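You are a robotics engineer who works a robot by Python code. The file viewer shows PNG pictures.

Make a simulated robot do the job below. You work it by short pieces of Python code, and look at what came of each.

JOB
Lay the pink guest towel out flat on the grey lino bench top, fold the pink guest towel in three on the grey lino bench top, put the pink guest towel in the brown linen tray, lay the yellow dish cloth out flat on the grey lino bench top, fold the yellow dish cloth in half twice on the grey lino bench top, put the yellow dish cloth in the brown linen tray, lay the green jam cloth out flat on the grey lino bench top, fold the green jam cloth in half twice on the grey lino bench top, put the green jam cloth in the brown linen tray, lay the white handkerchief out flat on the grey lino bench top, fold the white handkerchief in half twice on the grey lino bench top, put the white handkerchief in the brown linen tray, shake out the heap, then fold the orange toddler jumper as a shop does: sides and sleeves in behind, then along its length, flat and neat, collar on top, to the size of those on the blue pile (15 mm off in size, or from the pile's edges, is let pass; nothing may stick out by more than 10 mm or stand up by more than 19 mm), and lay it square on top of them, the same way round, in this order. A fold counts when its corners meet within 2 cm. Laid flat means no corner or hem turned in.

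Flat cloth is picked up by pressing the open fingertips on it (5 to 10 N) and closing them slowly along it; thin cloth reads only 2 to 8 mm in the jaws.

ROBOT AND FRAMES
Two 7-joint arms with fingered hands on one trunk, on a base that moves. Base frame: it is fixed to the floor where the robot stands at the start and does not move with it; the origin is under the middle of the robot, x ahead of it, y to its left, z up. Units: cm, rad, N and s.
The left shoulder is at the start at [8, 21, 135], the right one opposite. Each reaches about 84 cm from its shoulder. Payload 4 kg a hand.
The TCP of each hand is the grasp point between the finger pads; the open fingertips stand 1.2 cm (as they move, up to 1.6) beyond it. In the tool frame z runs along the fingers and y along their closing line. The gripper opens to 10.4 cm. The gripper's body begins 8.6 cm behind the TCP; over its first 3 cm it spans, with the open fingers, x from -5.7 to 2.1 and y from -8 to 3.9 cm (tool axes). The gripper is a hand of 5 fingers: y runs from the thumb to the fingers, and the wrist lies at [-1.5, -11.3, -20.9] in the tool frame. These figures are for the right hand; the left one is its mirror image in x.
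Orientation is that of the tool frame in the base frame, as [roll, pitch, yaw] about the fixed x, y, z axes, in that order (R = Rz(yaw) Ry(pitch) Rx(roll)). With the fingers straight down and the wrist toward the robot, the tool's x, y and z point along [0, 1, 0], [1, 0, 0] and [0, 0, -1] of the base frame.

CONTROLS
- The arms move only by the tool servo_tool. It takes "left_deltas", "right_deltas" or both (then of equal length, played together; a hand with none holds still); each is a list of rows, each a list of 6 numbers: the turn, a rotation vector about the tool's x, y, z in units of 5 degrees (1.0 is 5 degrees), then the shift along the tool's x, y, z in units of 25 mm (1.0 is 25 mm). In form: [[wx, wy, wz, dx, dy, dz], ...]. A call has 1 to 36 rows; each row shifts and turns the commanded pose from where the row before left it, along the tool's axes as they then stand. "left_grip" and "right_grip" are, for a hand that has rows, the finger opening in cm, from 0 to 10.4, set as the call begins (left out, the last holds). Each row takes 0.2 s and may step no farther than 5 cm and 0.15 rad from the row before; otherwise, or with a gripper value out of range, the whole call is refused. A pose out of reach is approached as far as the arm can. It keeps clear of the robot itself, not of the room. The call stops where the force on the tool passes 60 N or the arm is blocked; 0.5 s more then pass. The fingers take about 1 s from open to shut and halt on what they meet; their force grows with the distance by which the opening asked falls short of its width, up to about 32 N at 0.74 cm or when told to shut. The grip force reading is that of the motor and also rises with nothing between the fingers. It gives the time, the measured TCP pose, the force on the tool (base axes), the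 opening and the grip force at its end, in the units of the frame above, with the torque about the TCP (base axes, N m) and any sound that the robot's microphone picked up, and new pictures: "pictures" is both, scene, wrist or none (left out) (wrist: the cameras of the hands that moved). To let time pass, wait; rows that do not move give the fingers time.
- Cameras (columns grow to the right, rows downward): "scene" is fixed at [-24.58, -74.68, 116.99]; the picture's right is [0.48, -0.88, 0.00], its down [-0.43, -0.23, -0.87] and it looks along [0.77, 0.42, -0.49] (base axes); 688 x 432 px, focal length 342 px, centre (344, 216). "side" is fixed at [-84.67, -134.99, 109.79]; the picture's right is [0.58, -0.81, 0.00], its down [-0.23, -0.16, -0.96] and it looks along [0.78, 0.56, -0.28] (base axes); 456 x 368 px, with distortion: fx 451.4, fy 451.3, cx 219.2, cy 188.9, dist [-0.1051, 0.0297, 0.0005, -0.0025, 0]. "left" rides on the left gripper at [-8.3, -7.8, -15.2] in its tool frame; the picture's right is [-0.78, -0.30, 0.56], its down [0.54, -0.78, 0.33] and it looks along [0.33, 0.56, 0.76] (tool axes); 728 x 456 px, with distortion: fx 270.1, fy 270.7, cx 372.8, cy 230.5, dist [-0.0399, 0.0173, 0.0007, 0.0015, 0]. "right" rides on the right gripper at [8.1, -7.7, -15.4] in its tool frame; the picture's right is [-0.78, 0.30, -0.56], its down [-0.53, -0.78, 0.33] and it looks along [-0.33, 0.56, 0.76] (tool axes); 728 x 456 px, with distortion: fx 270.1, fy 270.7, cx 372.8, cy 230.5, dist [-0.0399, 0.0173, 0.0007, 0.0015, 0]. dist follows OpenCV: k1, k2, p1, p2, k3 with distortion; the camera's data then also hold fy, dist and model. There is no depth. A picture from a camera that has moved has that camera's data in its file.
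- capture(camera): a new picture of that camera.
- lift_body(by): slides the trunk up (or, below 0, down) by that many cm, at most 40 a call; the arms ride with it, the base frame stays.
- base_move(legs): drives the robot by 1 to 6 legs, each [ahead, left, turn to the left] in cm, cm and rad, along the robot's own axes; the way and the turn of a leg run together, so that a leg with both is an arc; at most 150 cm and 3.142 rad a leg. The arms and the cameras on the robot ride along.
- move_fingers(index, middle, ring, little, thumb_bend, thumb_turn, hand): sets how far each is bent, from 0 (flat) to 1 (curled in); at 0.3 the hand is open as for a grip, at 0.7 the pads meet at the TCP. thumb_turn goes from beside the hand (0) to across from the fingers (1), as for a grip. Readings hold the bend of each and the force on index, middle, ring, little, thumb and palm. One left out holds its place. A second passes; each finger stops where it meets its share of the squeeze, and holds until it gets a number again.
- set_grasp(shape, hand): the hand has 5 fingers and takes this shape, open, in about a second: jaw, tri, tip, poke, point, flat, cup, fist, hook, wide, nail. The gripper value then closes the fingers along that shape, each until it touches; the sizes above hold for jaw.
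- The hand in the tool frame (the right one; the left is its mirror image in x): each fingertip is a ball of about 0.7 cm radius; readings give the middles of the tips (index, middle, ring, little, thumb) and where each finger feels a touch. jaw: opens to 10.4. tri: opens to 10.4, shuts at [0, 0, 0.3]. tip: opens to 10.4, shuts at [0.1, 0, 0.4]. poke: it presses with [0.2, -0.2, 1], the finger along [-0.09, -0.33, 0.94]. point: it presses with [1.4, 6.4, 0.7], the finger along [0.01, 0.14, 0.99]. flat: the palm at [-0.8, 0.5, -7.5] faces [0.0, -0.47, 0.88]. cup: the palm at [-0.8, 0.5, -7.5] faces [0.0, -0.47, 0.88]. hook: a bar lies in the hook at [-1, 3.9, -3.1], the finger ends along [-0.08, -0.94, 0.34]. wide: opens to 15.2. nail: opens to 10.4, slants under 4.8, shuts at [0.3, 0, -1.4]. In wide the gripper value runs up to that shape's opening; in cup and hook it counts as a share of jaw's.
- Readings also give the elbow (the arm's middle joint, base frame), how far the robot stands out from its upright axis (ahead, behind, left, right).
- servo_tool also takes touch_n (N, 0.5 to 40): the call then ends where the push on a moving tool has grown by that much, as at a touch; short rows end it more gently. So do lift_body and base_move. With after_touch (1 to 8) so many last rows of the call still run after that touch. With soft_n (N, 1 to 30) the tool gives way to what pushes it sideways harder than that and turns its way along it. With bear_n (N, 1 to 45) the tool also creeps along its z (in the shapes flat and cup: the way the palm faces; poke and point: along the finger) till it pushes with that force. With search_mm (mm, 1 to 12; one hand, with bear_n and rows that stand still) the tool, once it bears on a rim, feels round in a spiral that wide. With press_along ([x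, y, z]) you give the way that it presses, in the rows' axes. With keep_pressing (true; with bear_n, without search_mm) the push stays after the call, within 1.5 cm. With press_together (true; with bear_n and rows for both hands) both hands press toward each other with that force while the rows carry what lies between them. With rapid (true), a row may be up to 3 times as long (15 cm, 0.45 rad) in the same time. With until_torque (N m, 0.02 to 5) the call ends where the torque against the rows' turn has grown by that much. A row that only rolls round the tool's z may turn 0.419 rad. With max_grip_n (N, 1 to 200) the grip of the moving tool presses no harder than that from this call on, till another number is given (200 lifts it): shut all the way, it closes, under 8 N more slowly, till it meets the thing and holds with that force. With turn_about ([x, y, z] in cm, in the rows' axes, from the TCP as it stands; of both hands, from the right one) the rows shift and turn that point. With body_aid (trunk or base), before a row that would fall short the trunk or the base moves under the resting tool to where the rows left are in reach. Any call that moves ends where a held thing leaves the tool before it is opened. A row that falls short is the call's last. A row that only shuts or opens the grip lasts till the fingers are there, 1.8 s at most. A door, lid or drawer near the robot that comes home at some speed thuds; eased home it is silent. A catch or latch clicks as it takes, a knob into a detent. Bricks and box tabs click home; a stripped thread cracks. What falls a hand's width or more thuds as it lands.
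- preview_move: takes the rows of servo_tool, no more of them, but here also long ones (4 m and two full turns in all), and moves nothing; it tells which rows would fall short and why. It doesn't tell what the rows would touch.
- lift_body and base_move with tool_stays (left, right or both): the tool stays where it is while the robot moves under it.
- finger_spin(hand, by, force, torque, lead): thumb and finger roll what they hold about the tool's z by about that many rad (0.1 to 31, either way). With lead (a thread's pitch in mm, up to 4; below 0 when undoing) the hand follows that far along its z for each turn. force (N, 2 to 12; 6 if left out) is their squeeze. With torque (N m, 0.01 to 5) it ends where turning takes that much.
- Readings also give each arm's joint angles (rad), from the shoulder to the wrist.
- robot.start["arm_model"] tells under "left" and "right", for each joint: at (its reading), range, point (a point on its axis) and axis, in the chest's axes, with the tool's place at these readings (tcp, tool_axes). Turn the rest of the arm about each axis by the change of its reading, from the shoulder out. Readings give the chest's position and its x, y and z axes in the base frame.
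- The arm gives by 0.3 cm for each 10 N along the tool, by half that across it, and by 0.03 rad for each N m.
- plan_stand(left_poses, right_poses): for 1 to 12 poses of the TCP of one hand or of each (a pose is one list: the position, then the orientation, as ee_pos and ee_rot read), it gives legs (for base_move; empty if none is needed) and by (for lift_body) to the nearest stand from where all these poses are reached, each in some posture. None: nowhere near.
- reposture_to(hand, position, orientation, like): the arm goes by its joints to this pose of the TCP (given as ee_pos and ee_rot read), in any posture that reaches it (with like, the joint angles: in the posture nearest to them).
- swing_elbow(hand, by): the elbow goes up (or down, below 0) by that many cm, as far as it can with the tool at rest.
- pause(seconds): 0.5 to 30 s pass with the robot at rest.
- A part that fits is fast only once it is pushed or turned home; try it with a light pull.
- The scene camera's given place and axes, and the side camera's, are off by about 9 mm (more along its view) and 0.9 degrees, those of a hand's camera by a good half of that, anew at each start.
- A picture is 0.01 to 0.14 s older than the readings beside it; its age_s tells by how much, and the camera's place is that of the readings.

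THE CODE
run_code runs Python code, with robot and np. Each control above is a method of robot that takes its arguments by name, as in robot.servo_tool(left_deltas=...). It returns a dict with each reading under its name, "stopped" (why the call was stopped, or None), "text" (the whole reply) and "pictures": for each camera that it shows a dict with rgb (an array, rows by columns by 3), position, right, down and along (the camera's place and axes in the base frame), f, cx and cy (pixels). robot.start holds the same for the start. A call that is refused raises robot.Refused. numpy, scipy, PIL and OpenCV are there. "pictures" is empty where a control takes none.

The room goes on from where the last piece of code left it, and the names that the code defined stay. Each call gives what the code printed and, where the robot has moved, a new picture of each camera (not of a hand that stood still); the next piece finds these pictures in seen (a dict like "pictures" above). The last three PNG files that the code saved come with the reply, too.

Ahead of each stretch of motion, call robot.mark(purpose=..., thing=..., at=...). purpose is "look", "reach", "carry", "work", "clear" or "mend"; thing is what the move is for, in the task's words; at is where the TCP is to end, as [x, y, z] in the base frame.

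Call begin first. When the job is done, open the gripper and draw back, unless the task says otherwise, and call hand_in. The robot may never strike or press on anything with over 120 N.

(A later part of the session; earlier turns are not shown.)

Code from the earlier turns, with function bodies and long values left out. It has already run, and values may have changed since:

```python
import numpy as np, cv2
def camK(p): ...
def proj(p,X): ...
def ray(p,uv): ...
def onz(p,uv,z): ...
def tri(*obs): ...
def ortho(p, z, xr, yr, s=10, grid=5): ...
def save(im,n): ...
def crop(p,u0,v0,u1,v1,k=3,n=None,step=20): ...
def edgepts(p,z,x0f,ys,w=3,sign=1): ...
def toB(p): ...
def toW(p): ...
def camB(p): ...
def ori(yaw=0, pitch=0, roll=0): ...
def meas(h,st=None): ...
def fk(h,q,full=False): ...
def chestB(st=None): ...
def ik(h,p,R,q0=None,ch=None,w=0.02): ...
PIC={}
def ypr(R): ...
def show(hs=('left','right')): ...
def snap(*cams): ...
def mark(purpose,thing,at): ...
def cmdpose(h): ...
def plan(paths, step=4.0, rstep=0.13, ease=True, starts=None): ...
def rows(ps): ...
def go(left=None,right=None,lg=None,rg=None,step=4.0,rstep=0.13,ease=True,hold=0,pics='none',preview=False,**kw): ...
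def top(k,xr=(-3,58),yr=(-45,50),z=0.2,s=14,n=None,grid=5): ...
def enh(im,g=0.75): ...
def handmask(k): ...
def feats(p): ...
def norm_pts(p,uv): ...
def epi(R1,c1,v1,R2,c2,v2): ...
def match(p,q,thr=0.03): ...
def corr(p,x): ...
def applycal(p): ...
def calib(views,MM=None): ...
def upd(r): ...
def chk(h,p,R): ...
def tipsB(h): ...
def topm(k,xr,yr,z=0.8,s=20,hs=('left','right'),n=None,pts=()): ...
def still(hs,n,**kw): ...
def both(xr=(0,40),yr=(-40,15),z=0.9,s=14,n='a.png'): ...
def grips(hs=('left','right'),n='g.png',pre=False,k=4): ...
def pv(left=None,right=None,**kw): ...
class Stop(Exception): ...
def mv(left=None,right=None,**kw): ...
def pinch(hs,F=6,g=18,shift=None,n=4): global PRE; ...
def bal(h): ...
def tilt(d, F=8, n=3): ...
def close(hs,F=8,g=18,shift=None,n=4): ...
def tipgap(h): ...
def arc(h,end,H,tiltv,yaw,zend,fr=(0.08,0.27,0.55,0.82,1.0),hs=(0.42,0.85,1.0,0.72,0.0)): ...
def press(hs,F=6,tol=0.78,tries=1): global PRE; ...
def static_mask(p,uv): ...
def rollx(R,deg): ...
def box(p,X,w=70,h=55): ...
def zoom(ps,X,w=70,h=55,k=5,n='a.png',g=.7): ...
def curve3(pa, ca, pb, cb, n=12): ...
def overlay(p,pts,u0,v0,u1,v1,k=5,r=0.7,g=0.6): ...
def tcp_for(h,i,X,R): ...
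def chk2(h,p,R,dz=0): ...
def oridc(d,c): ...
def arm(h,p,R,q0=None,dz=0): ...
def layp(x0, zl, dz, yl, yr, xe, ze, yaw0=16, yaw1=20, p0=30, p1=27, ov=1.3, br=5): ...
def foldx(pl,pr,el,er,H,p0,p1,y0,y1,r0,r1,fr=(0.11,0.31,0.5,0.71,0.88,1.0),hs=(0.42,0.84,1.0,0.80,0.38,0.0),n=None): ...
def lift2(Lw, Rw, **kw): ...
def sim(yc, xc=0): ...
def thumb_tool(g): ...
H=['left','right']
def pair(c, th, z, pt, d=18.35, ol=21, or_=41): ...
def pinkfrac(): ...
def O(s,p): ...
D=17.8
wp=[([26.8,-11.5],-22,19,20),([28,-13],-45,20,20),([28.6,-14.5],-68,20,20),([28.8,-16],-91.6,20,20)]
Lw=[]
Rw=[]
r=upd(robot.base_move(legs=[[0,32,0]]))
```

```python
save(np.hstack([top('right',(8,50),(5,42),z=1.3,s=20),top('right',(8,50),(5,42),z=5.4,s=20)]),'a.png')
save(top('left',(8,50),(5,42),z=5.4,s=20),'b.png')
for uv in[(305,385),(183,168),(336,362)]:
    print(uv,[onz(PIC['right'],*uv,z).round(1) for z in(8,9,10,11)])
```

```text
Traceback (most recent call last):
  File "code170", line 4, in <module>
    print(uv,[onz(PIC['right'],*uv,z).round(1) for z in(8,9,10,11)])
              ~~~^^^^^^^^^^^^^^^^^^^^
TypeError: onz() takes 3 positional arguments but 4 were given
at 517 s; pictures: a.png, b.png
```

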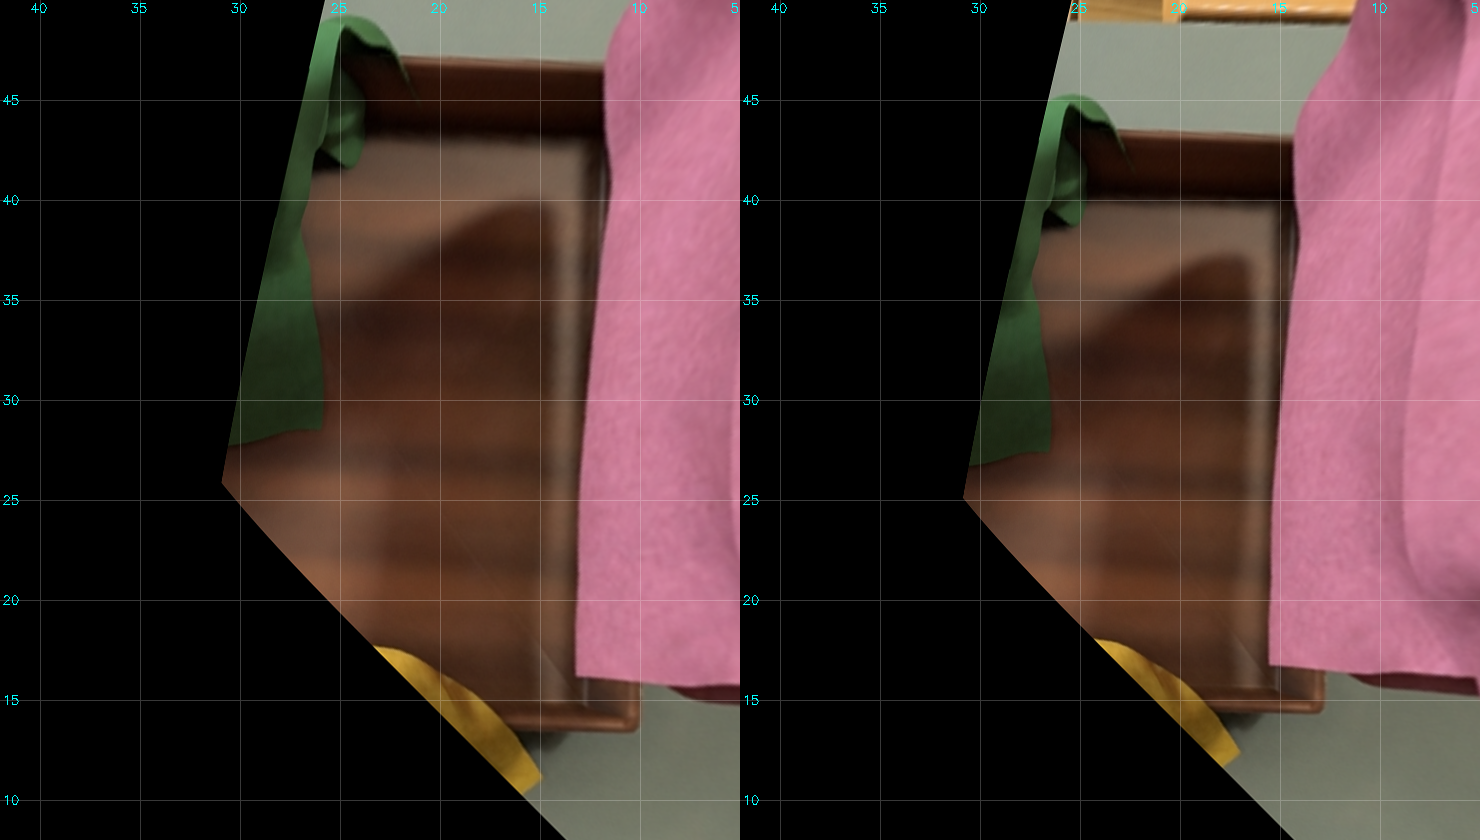

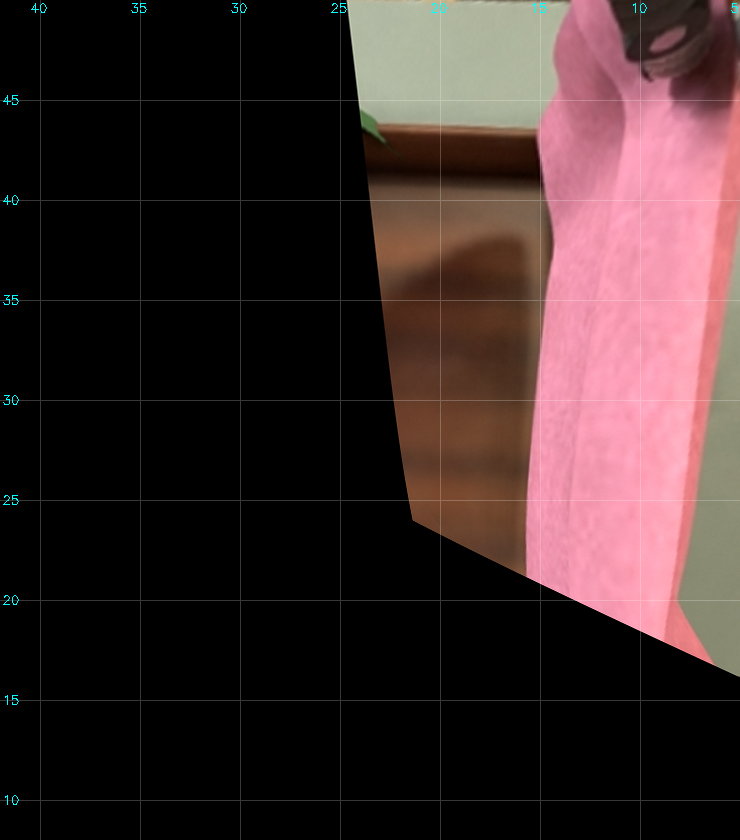

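```python
print(tipsB('right').round(1),tipsB('left').round(1))
wp=[([28.9,14.7],-91.6,13.5,18),([28.9,15.4],-91.6,11.2,15),([28.95,18.6],-91.6,8.4,10),([29.0,21.3],-91.6,6.3,6)]
Lw=[];Rw=[]
for c,th,z,pt in wp:
    a,b=pair(c,th,z,pt,d=D,ol=20,or_=35); Lw.append(a); Rw.append(b)
mark('carry','pink guest towel',[29,23,4.3])
r=lift2(Lw,Rw,step=1.6,rstep=0.1)
show(H); print([tipgap(h) for h in H])
snap('scene','side','left','right')
save(np.hstack([top('left',(8,50),(5,42),z=2.3,s=20),top('right',(8,50),(5,42),z=2.3,s=20)]),'a.png')
save(np.hstack([enh(crop(PIC['scene'],230,50,350,160,7),0.8),enh(crop(PIC['side'],115,30,235,140,7),0.8)]),'b.png')
```

```text
[[20.9 15.6 19.5]
 [19.7 14.3 19.6]
 [16.5 16.3 25.8]
 [15.3 15.8 26.3]
 [18.9 16.  19.1]] [[37.1 14.2 19.8]
 [38.9 14.9 19.7]
 [39.5 18.3 25.9]
 [40.6 18.8 26.4]
 [37.3 16.1 19.1]]
left p [37.75 21.27  6.32] ypr [-71.6   6.4   0. ] F [-1.8  0.5 -0.1] gap 0.0 gf 10.8 ff [0.0, 0.0, 0.1, 0.1, 0.0, 0.1] elb [ 6. 43. 27.]
right p [19.92 21.74  6.45] ypr [-56.5   6.2  -0.2] F [ 1.   0.6 -1.3] gap 0.0 gf 11.0 ff [0.0, 0.0, 0.1, 0.1, 0.0, 0.0] elb [-13.  17.  16.]
[[1.82, 1.75], [1.54, 1.99]]
at 522 s; pictures: scene, right, left, side, a.png, b.png
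```

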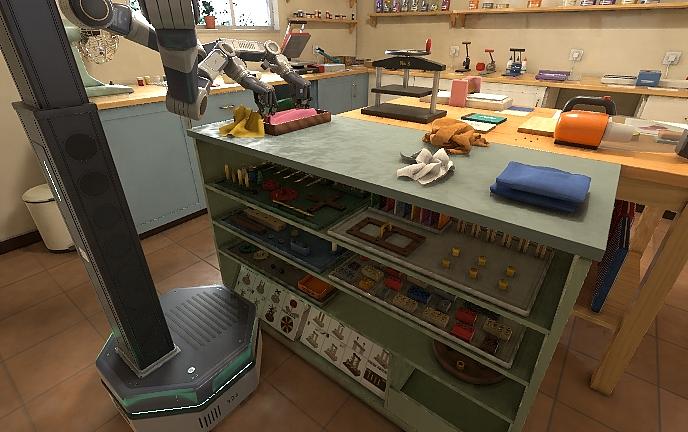

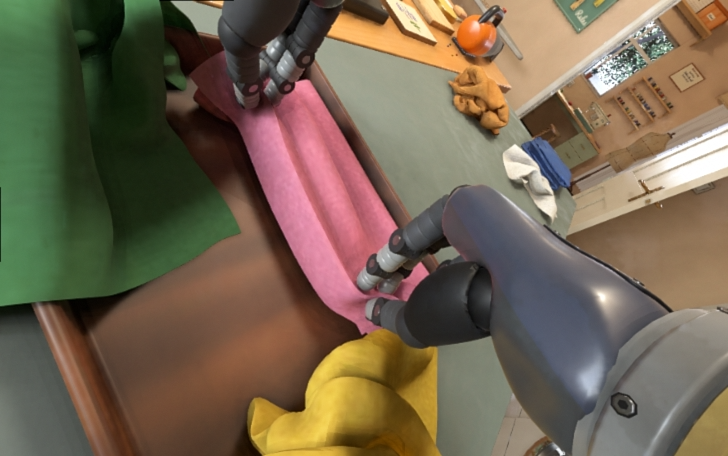

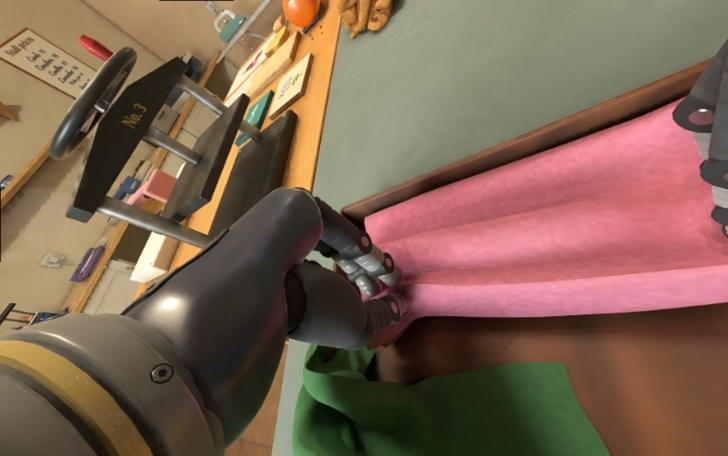

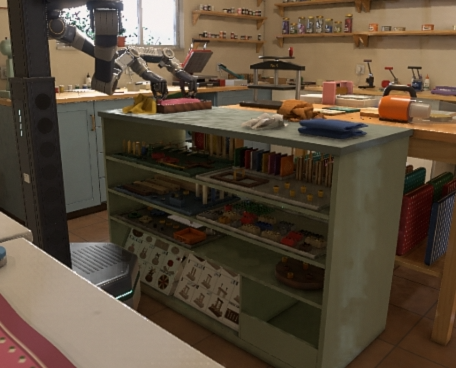

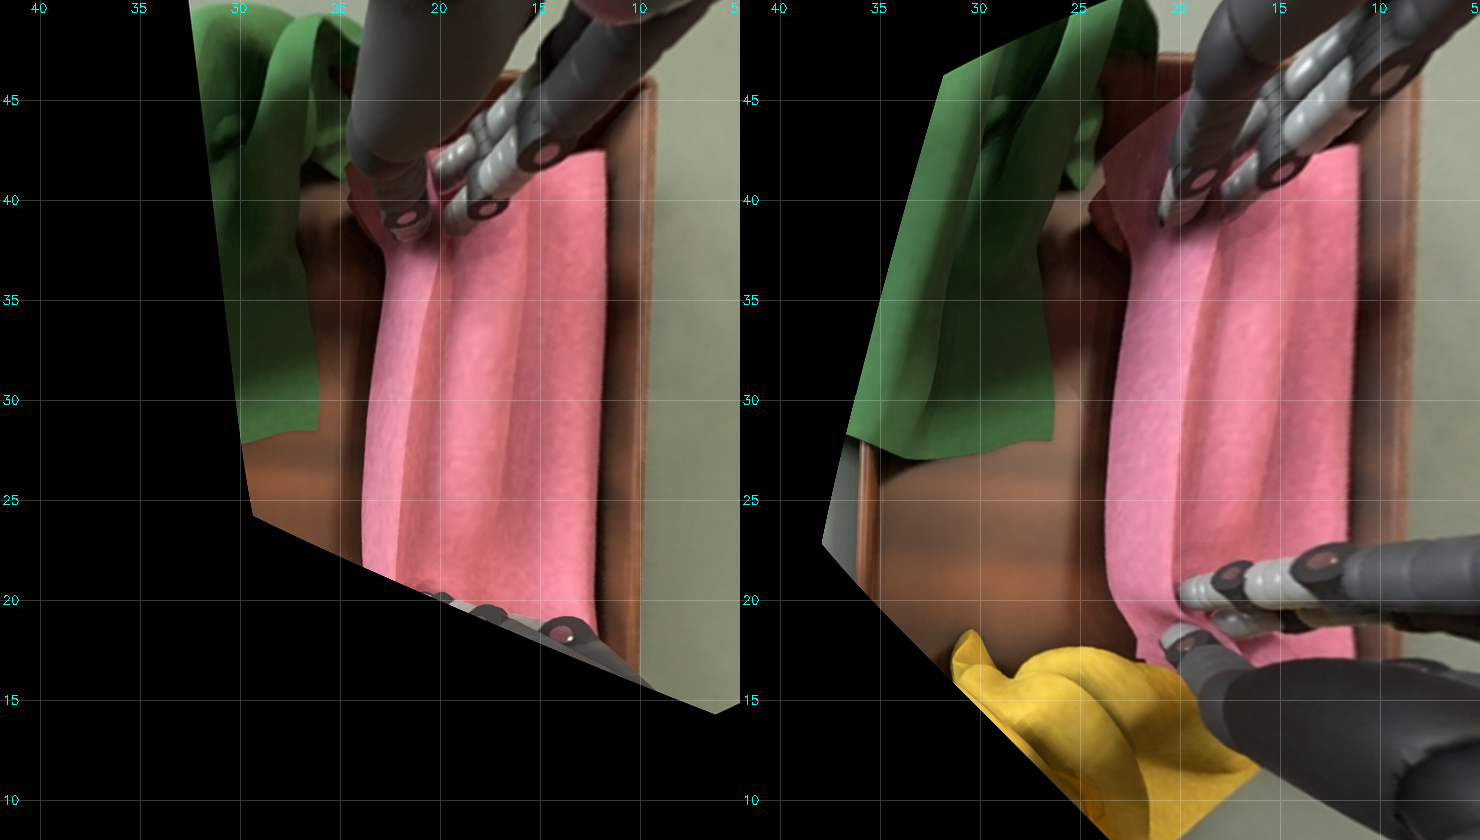

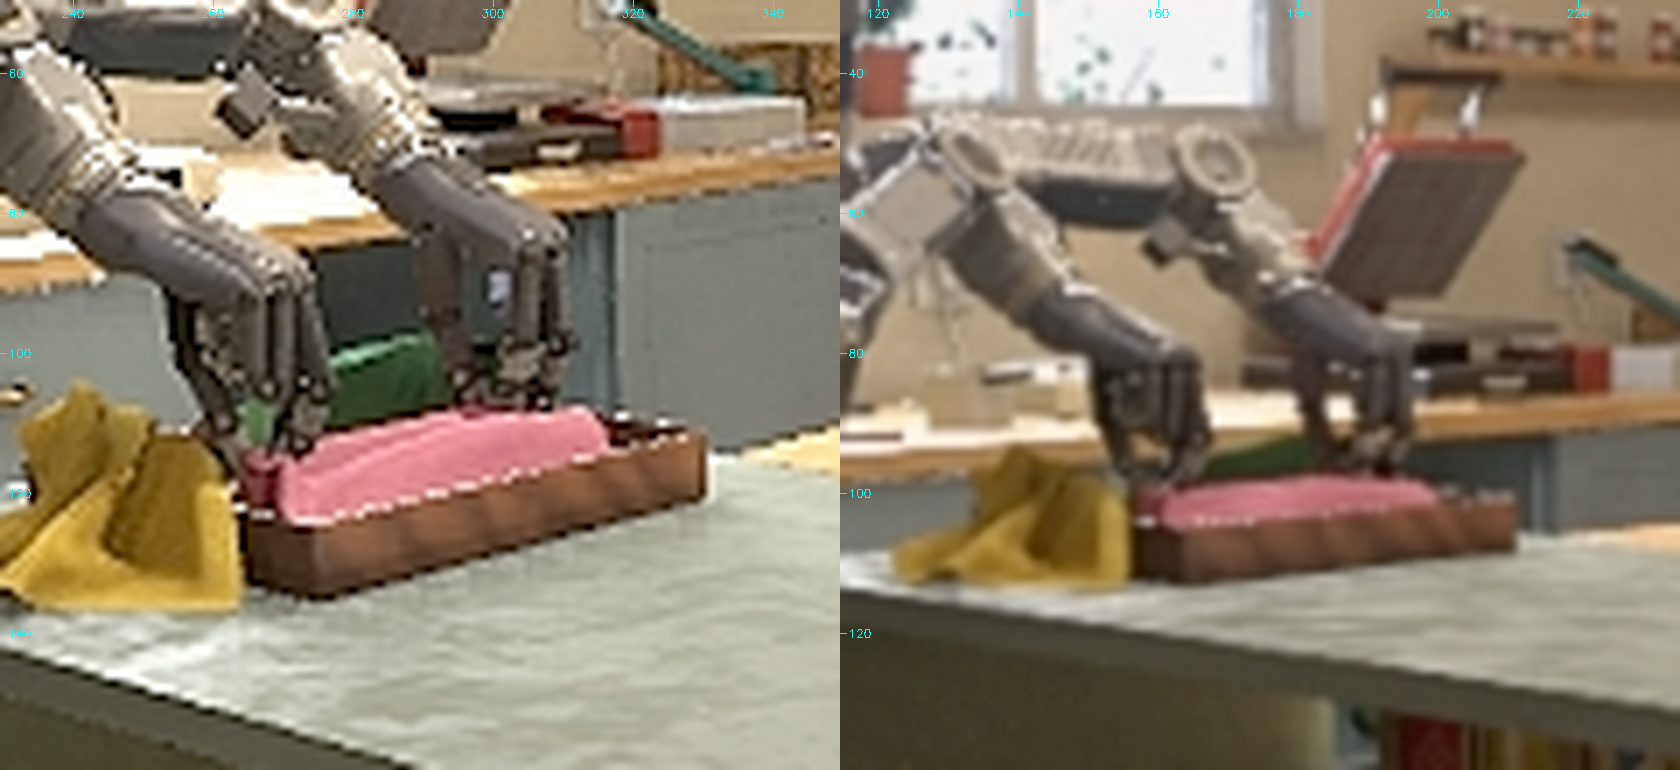

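```python
wp=[([29.05,23.3],-91.6,5.9,4),([29.1,24.0],-91.6,5.0,2)]
Lw=[];Rw=[]
for c,th,z,pt in wp:
    a,b=pair(c,th,z,pt,d=D,ol=20,or_=35); Lw.append(a); Rw.append(b)
r=lift2(Lw,Rw,step=1.0,rstep=0.1)
show(H); print([tipgap(h) for h in H])
snap('scene','side','left','right')
save(np.hstack([top('left',(8,50),(5,42),z=2.6,s=20),top('right',(8,50),(5,42),z=2.6,s=20)]),'a.png')
```

```text
left p [38.03 23.78  4.96] ypr [-71.5   1.7   0.3] F [-0.5  0.2  0.1] gap 0.0 gf 10.8 ff [0.0, 0.0, 0.1, 0.0, 0.0, 0.0] elb [ 6. 42. 29.]
right p [20.25 24.19  4.81] ypr [-56.6   1.8   0.6] F [ 0.3 -0.3  0.8] gap 0.0 gf 10.6 ff [0.0, 0.0, 0.1, 0.1, 0.1, 0.0] elb [-13.  18.  17.]
[[1.82, 1.8], [1.52, 1.97]]
at 524 s; pictures: scene, right, left, side, a.png
```

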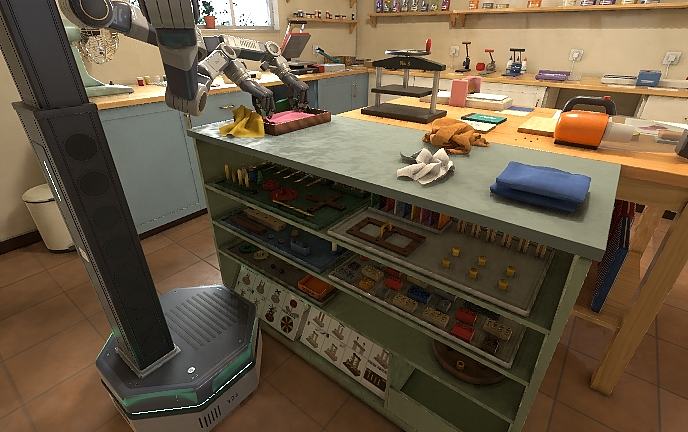

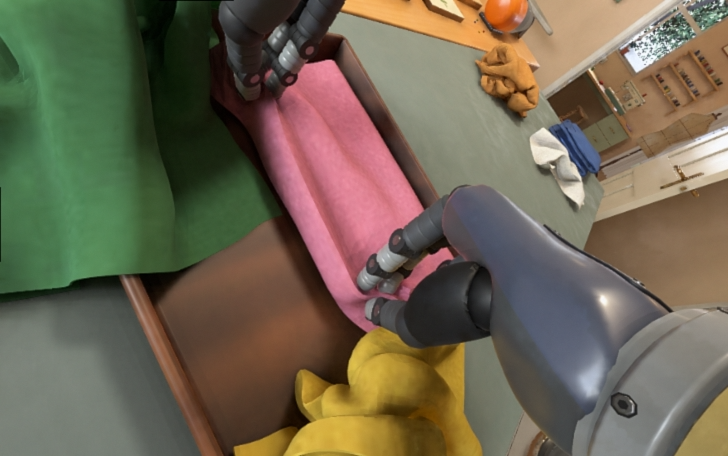

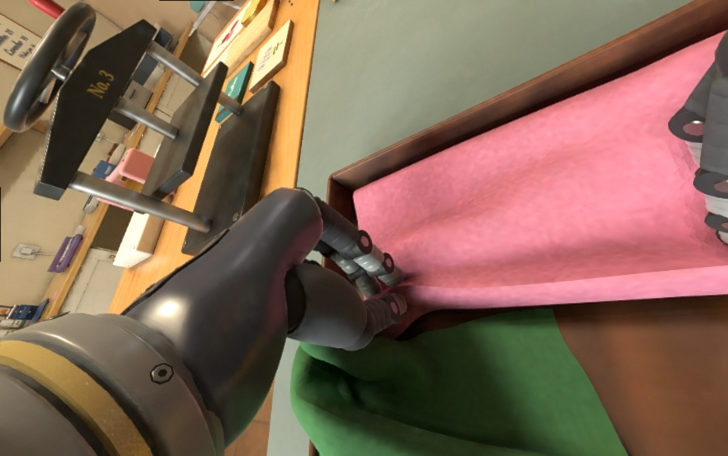

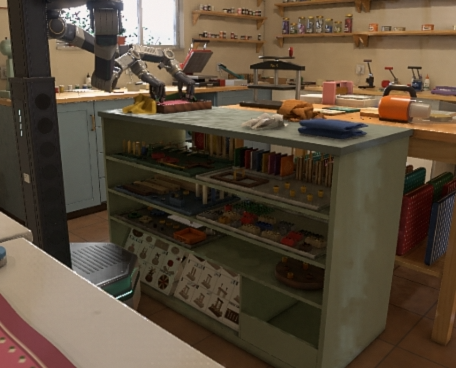

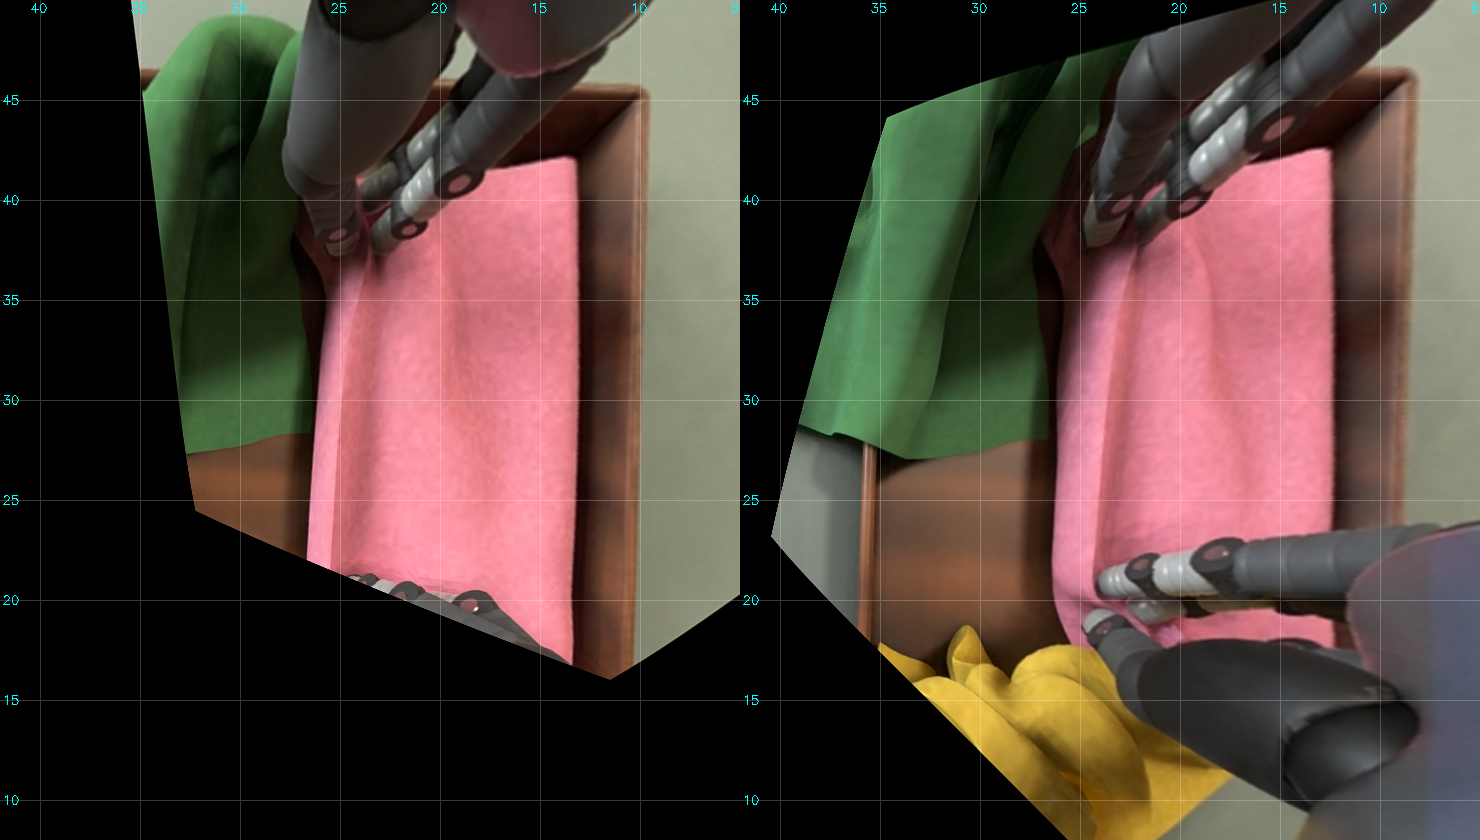

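```python
mark('clear','pink guest towel',[29,25,9])
a,b=pair([29.1,24.0],-91.6,4.25,1,d=D,ol=20,or_=35)
r=go(left=[a],right=[b],step=0.5,touch_n=2.0)
show(H)
pl,Rl=cmdpose('left'); pr,Rr=cmdpose('right')
Ll=[(pl-Rl[:,1]*1.1+[0,0,0.05],Rl)]; Lr=[(pr-Rr[:,1]*1.0+[0,0,0.05],Rr)]
r=go(left=Ll,right=Lr,lg=3.4,rg=3.2,step=0.5,hold=1)
show(H)
snap('left','right'); grips()
```

```text
stopped: stopped in row 3 (left hand): the force on the tool changed by as much as was asked; the commanded pose now lies on the row's line, as far along as the tool got
left p [38.01 23.66  4.34] ypr [-71.9   1.2  -0.4] F [-0.8 -0.1  2.3] gap 0.0 gf 11.1 ff [0.0, 0.0, 0.1, 0.1, 0.0, 0.0] elb [ 7. 41. 31.]
right p [20.29 24.3   4.46] ypr [-56.7   1.1  -0.1] F [ 1.6 -1.   0.9] gap 0.0 gf 11.2 ff [0.2, 0.1, 0.0, 0.0, 0.0, 0.1] elb [-12.  18.  17.]
STOPPED stopped in row 3 (left hand): the force on the tool changed by as much as was asked; the commanded pose now lies on the row's line, as far along as the tool got
left p [37.76 24.82  4.54] ypr [-71.9   1.2  -0.4] F [0.7 0.2 0.4] gap 3.48 gf 0.0 ff [0.0, 0.0, 0.0, 0.1, 0.0, 0.0] elb [ 7. 44. 31.]
right p [19.73 25.05  4.45] ypr [-56.7   1.1  -0.1] F [0.5 0.1 0.4] gap 3.33 gf 0.0 ff [0.1, 0.0, 0.0, 0.1, 0.0, 0.0] elb [-12.  18.  17.]
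at 528 s; pictures: scene, right, left, side, g.png
```

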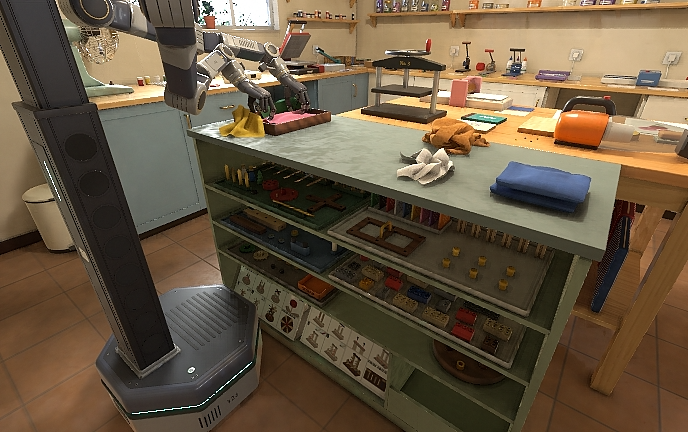

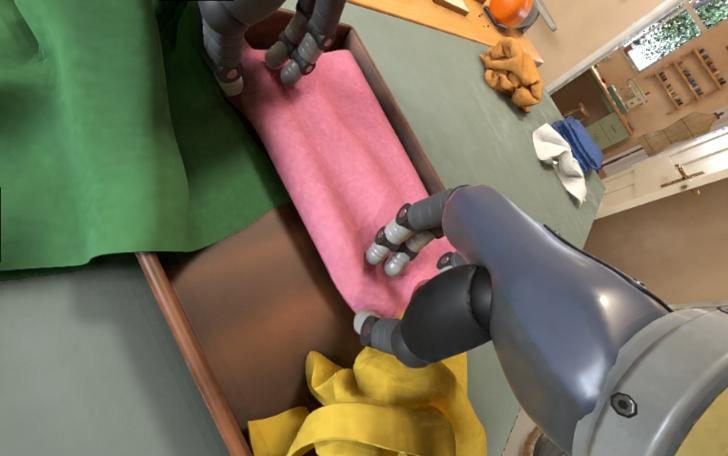

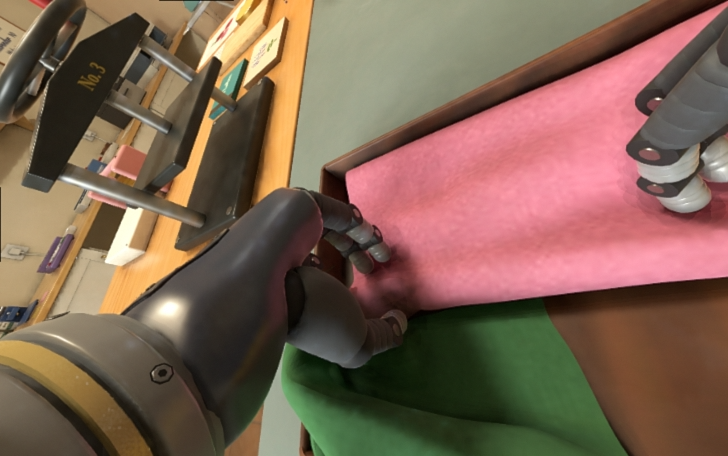

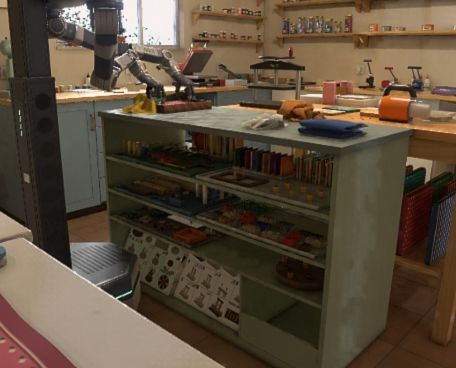

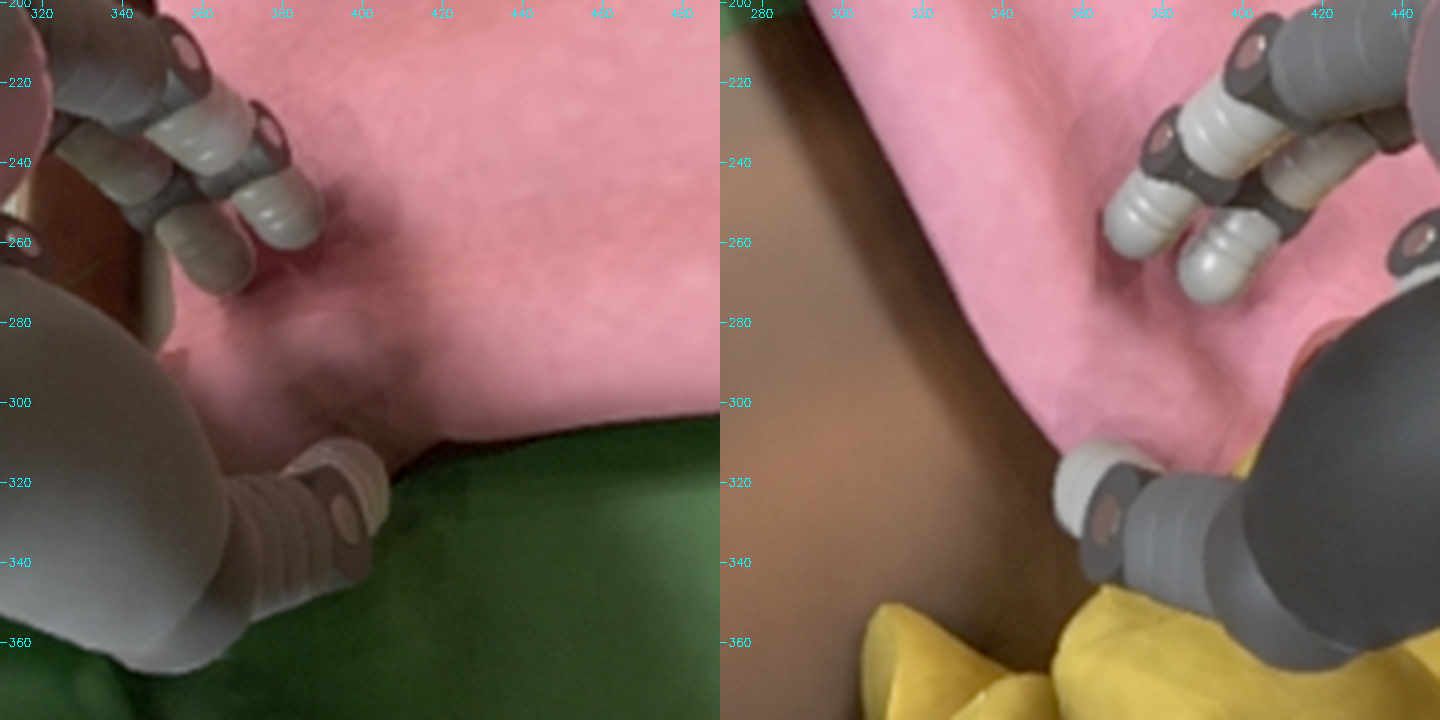

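```python
pl,Rl=cmdpose('left'); pr,Rr=cmdpose('right')
mark('clear','pink guest towel',[30,24,15])
r=mv(left=[(pl+[0,0,4],Rl),([35,25,15],ori(-65,2))],right=[(pr+[0.3,-0.3,4],Rr),([20,21,15],ori(-45,2))],step=3)
robot.pause(seconds=0.5)
snap('scene','side','left','right')
save(np.hstack([top('left',(8,50),(5,42),z=2.4,s=20),top('right',(8,50),(5,42),z=2.4,s=20)]),'a.png')
```

```text
at 530 s; pictures: scene, right, left, side, a.png
```

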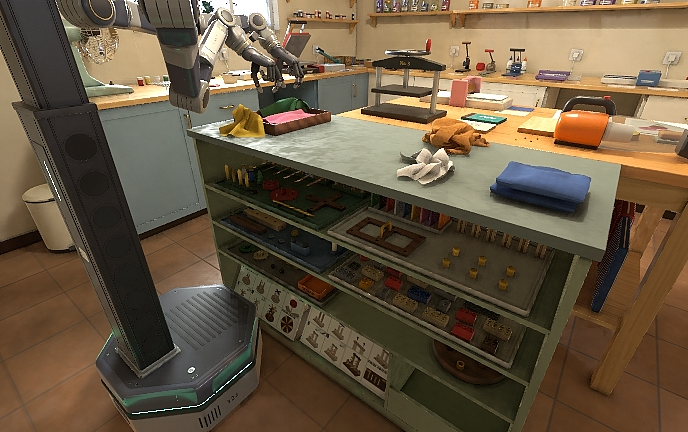

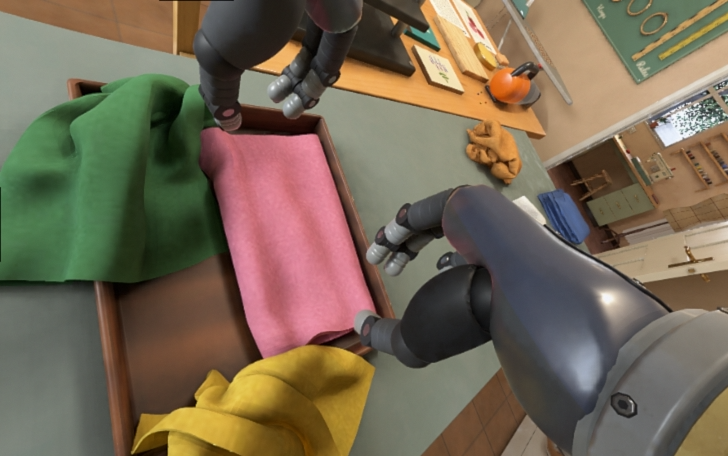

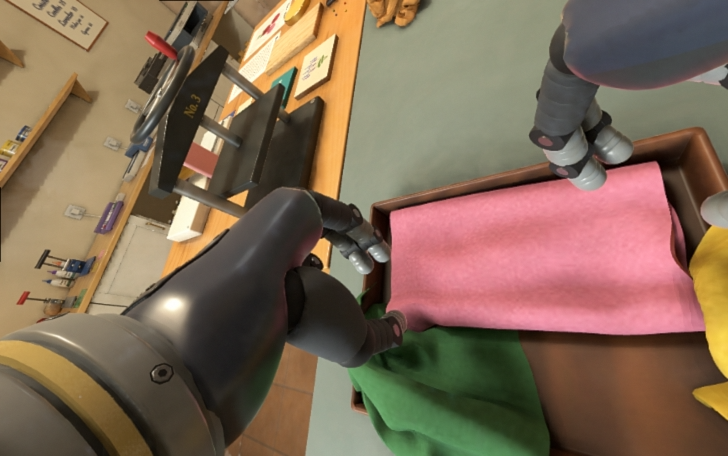

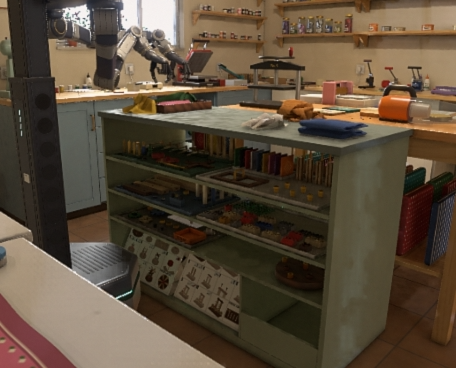

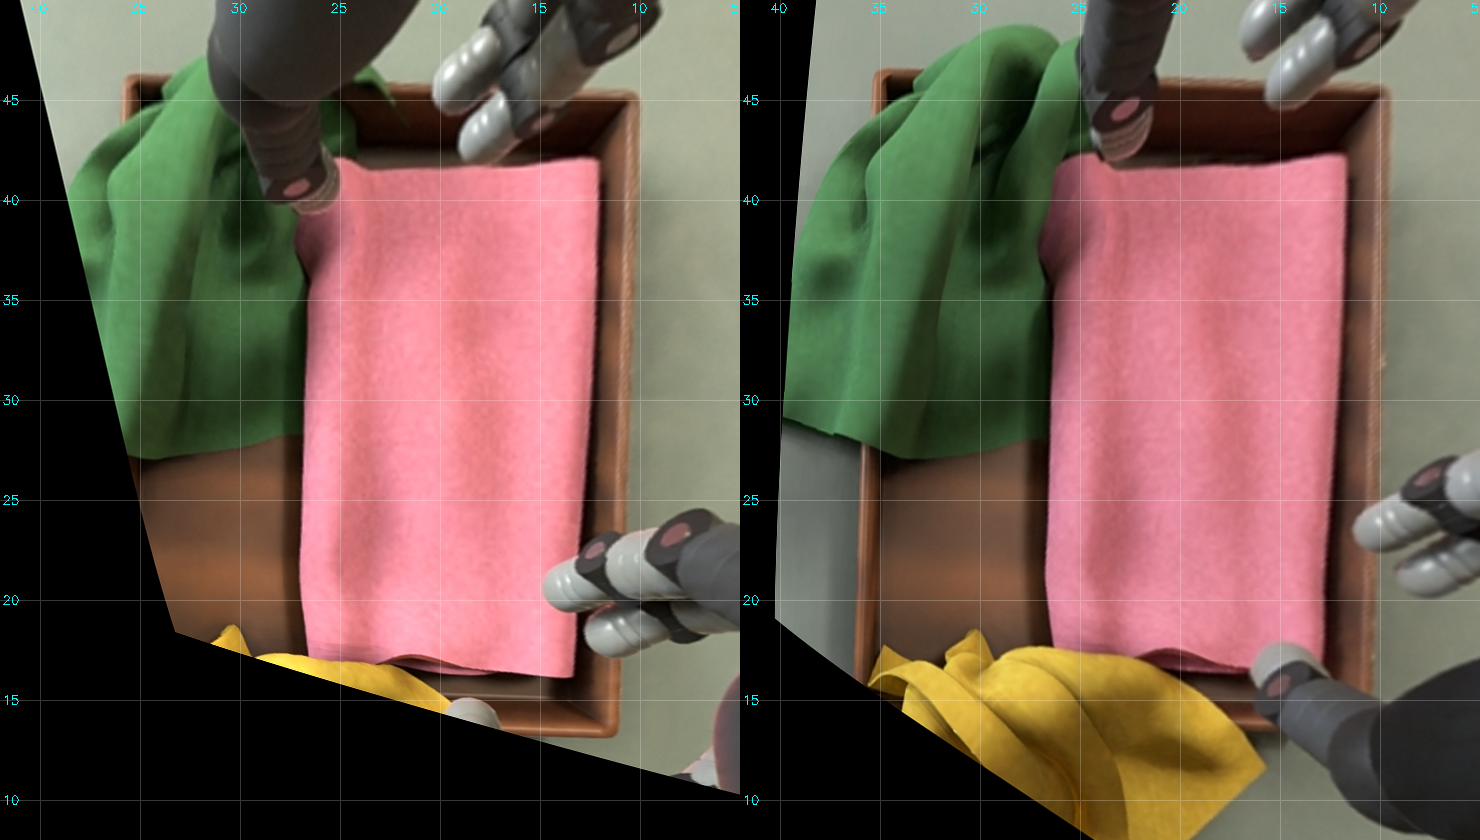

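```python
save(np.hstack([enh(crop(PIC['left'],628,140,728,360,5),0.8),enh(crop(PIC['right'],180,100,290,320,5),0.7)]),'a.png')
save(enh(crop(PIC['right'],110,290,400,456,5),0.8),'b.png')
save(np.hstack([enh(crop(PIC['scene'],210,90,290,150,11),0.8),enh(crop(PIC['side'],110,80,190,140,11),0.8)]),'c.png')
```

```text
at 530 s; pictures: a.png, b.png, c.png
```

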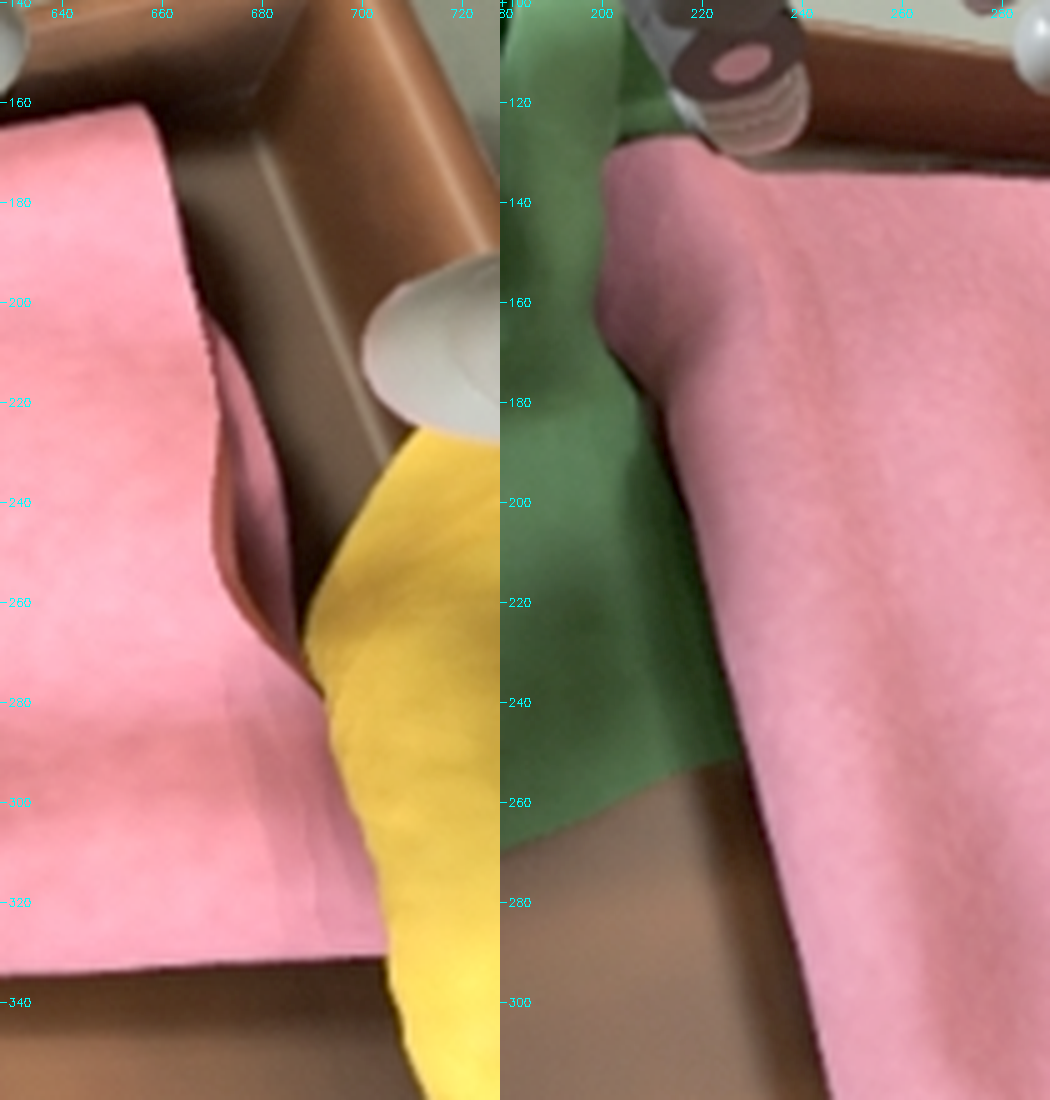

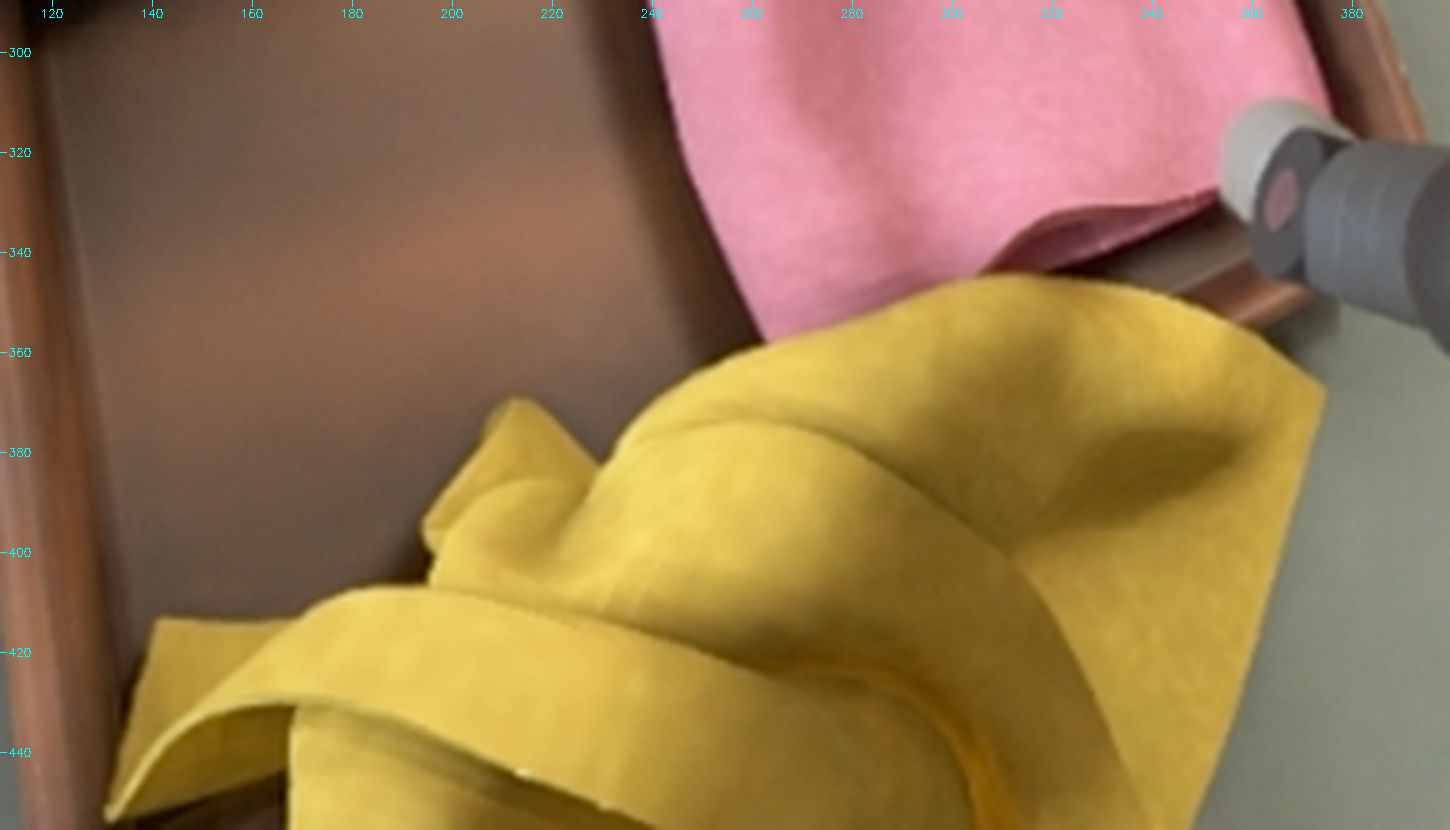

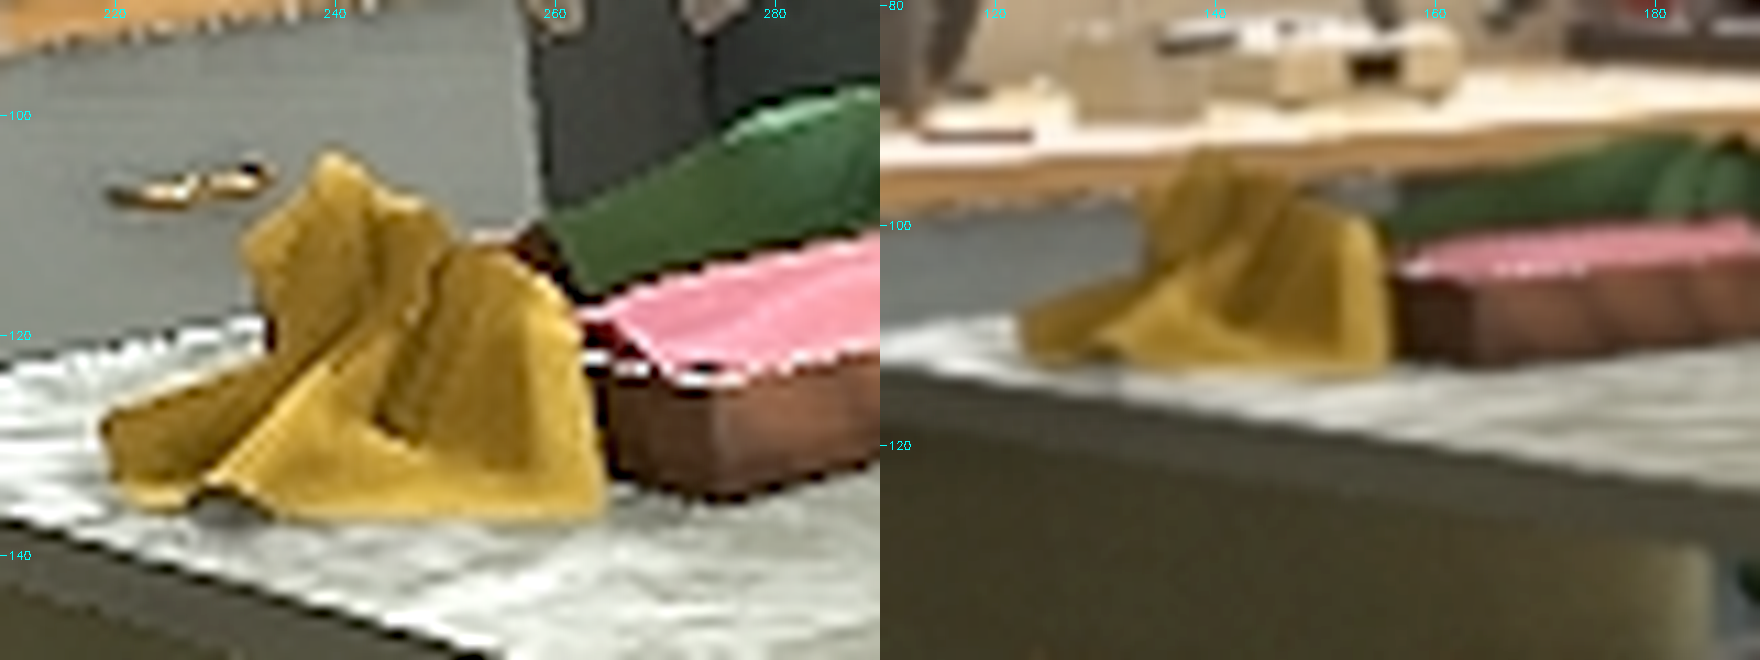

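```python
mark('reach','yellow dish cloth',[9,16,14])
Lw=[([22,31,18],ori(-40,-2)),([10,35,18],ori(-20,-8))]; Rw=[([14,17,15],ori(-10,0)),([8,14.5,14],ori(20,-5))]
print(pv(Lw,Rw))
arm('left',*Lw[-1]); arm('right',*Rw[-1])
```

```text
True
left [10 35 18] err 0.0 elb [-7. 67. 35.] wr [ 3. 39. 40.] cam [ 2. 29. 34.] q [ 0.97  1.44 -1.44  2.16  1.16 -1.41  0.83] margin 0.40 j3
right [ 8. 14. 14.] err 0.0 elb [-18.  11.  11.] wr [-0. 10. 36.] cam [-1. 20. 30.] q [-1.1   0.45  0.76  2.19 -0.3  -1.93 -0.23] margin 0.08 j5
at 530 s; pictures: scene, side
```

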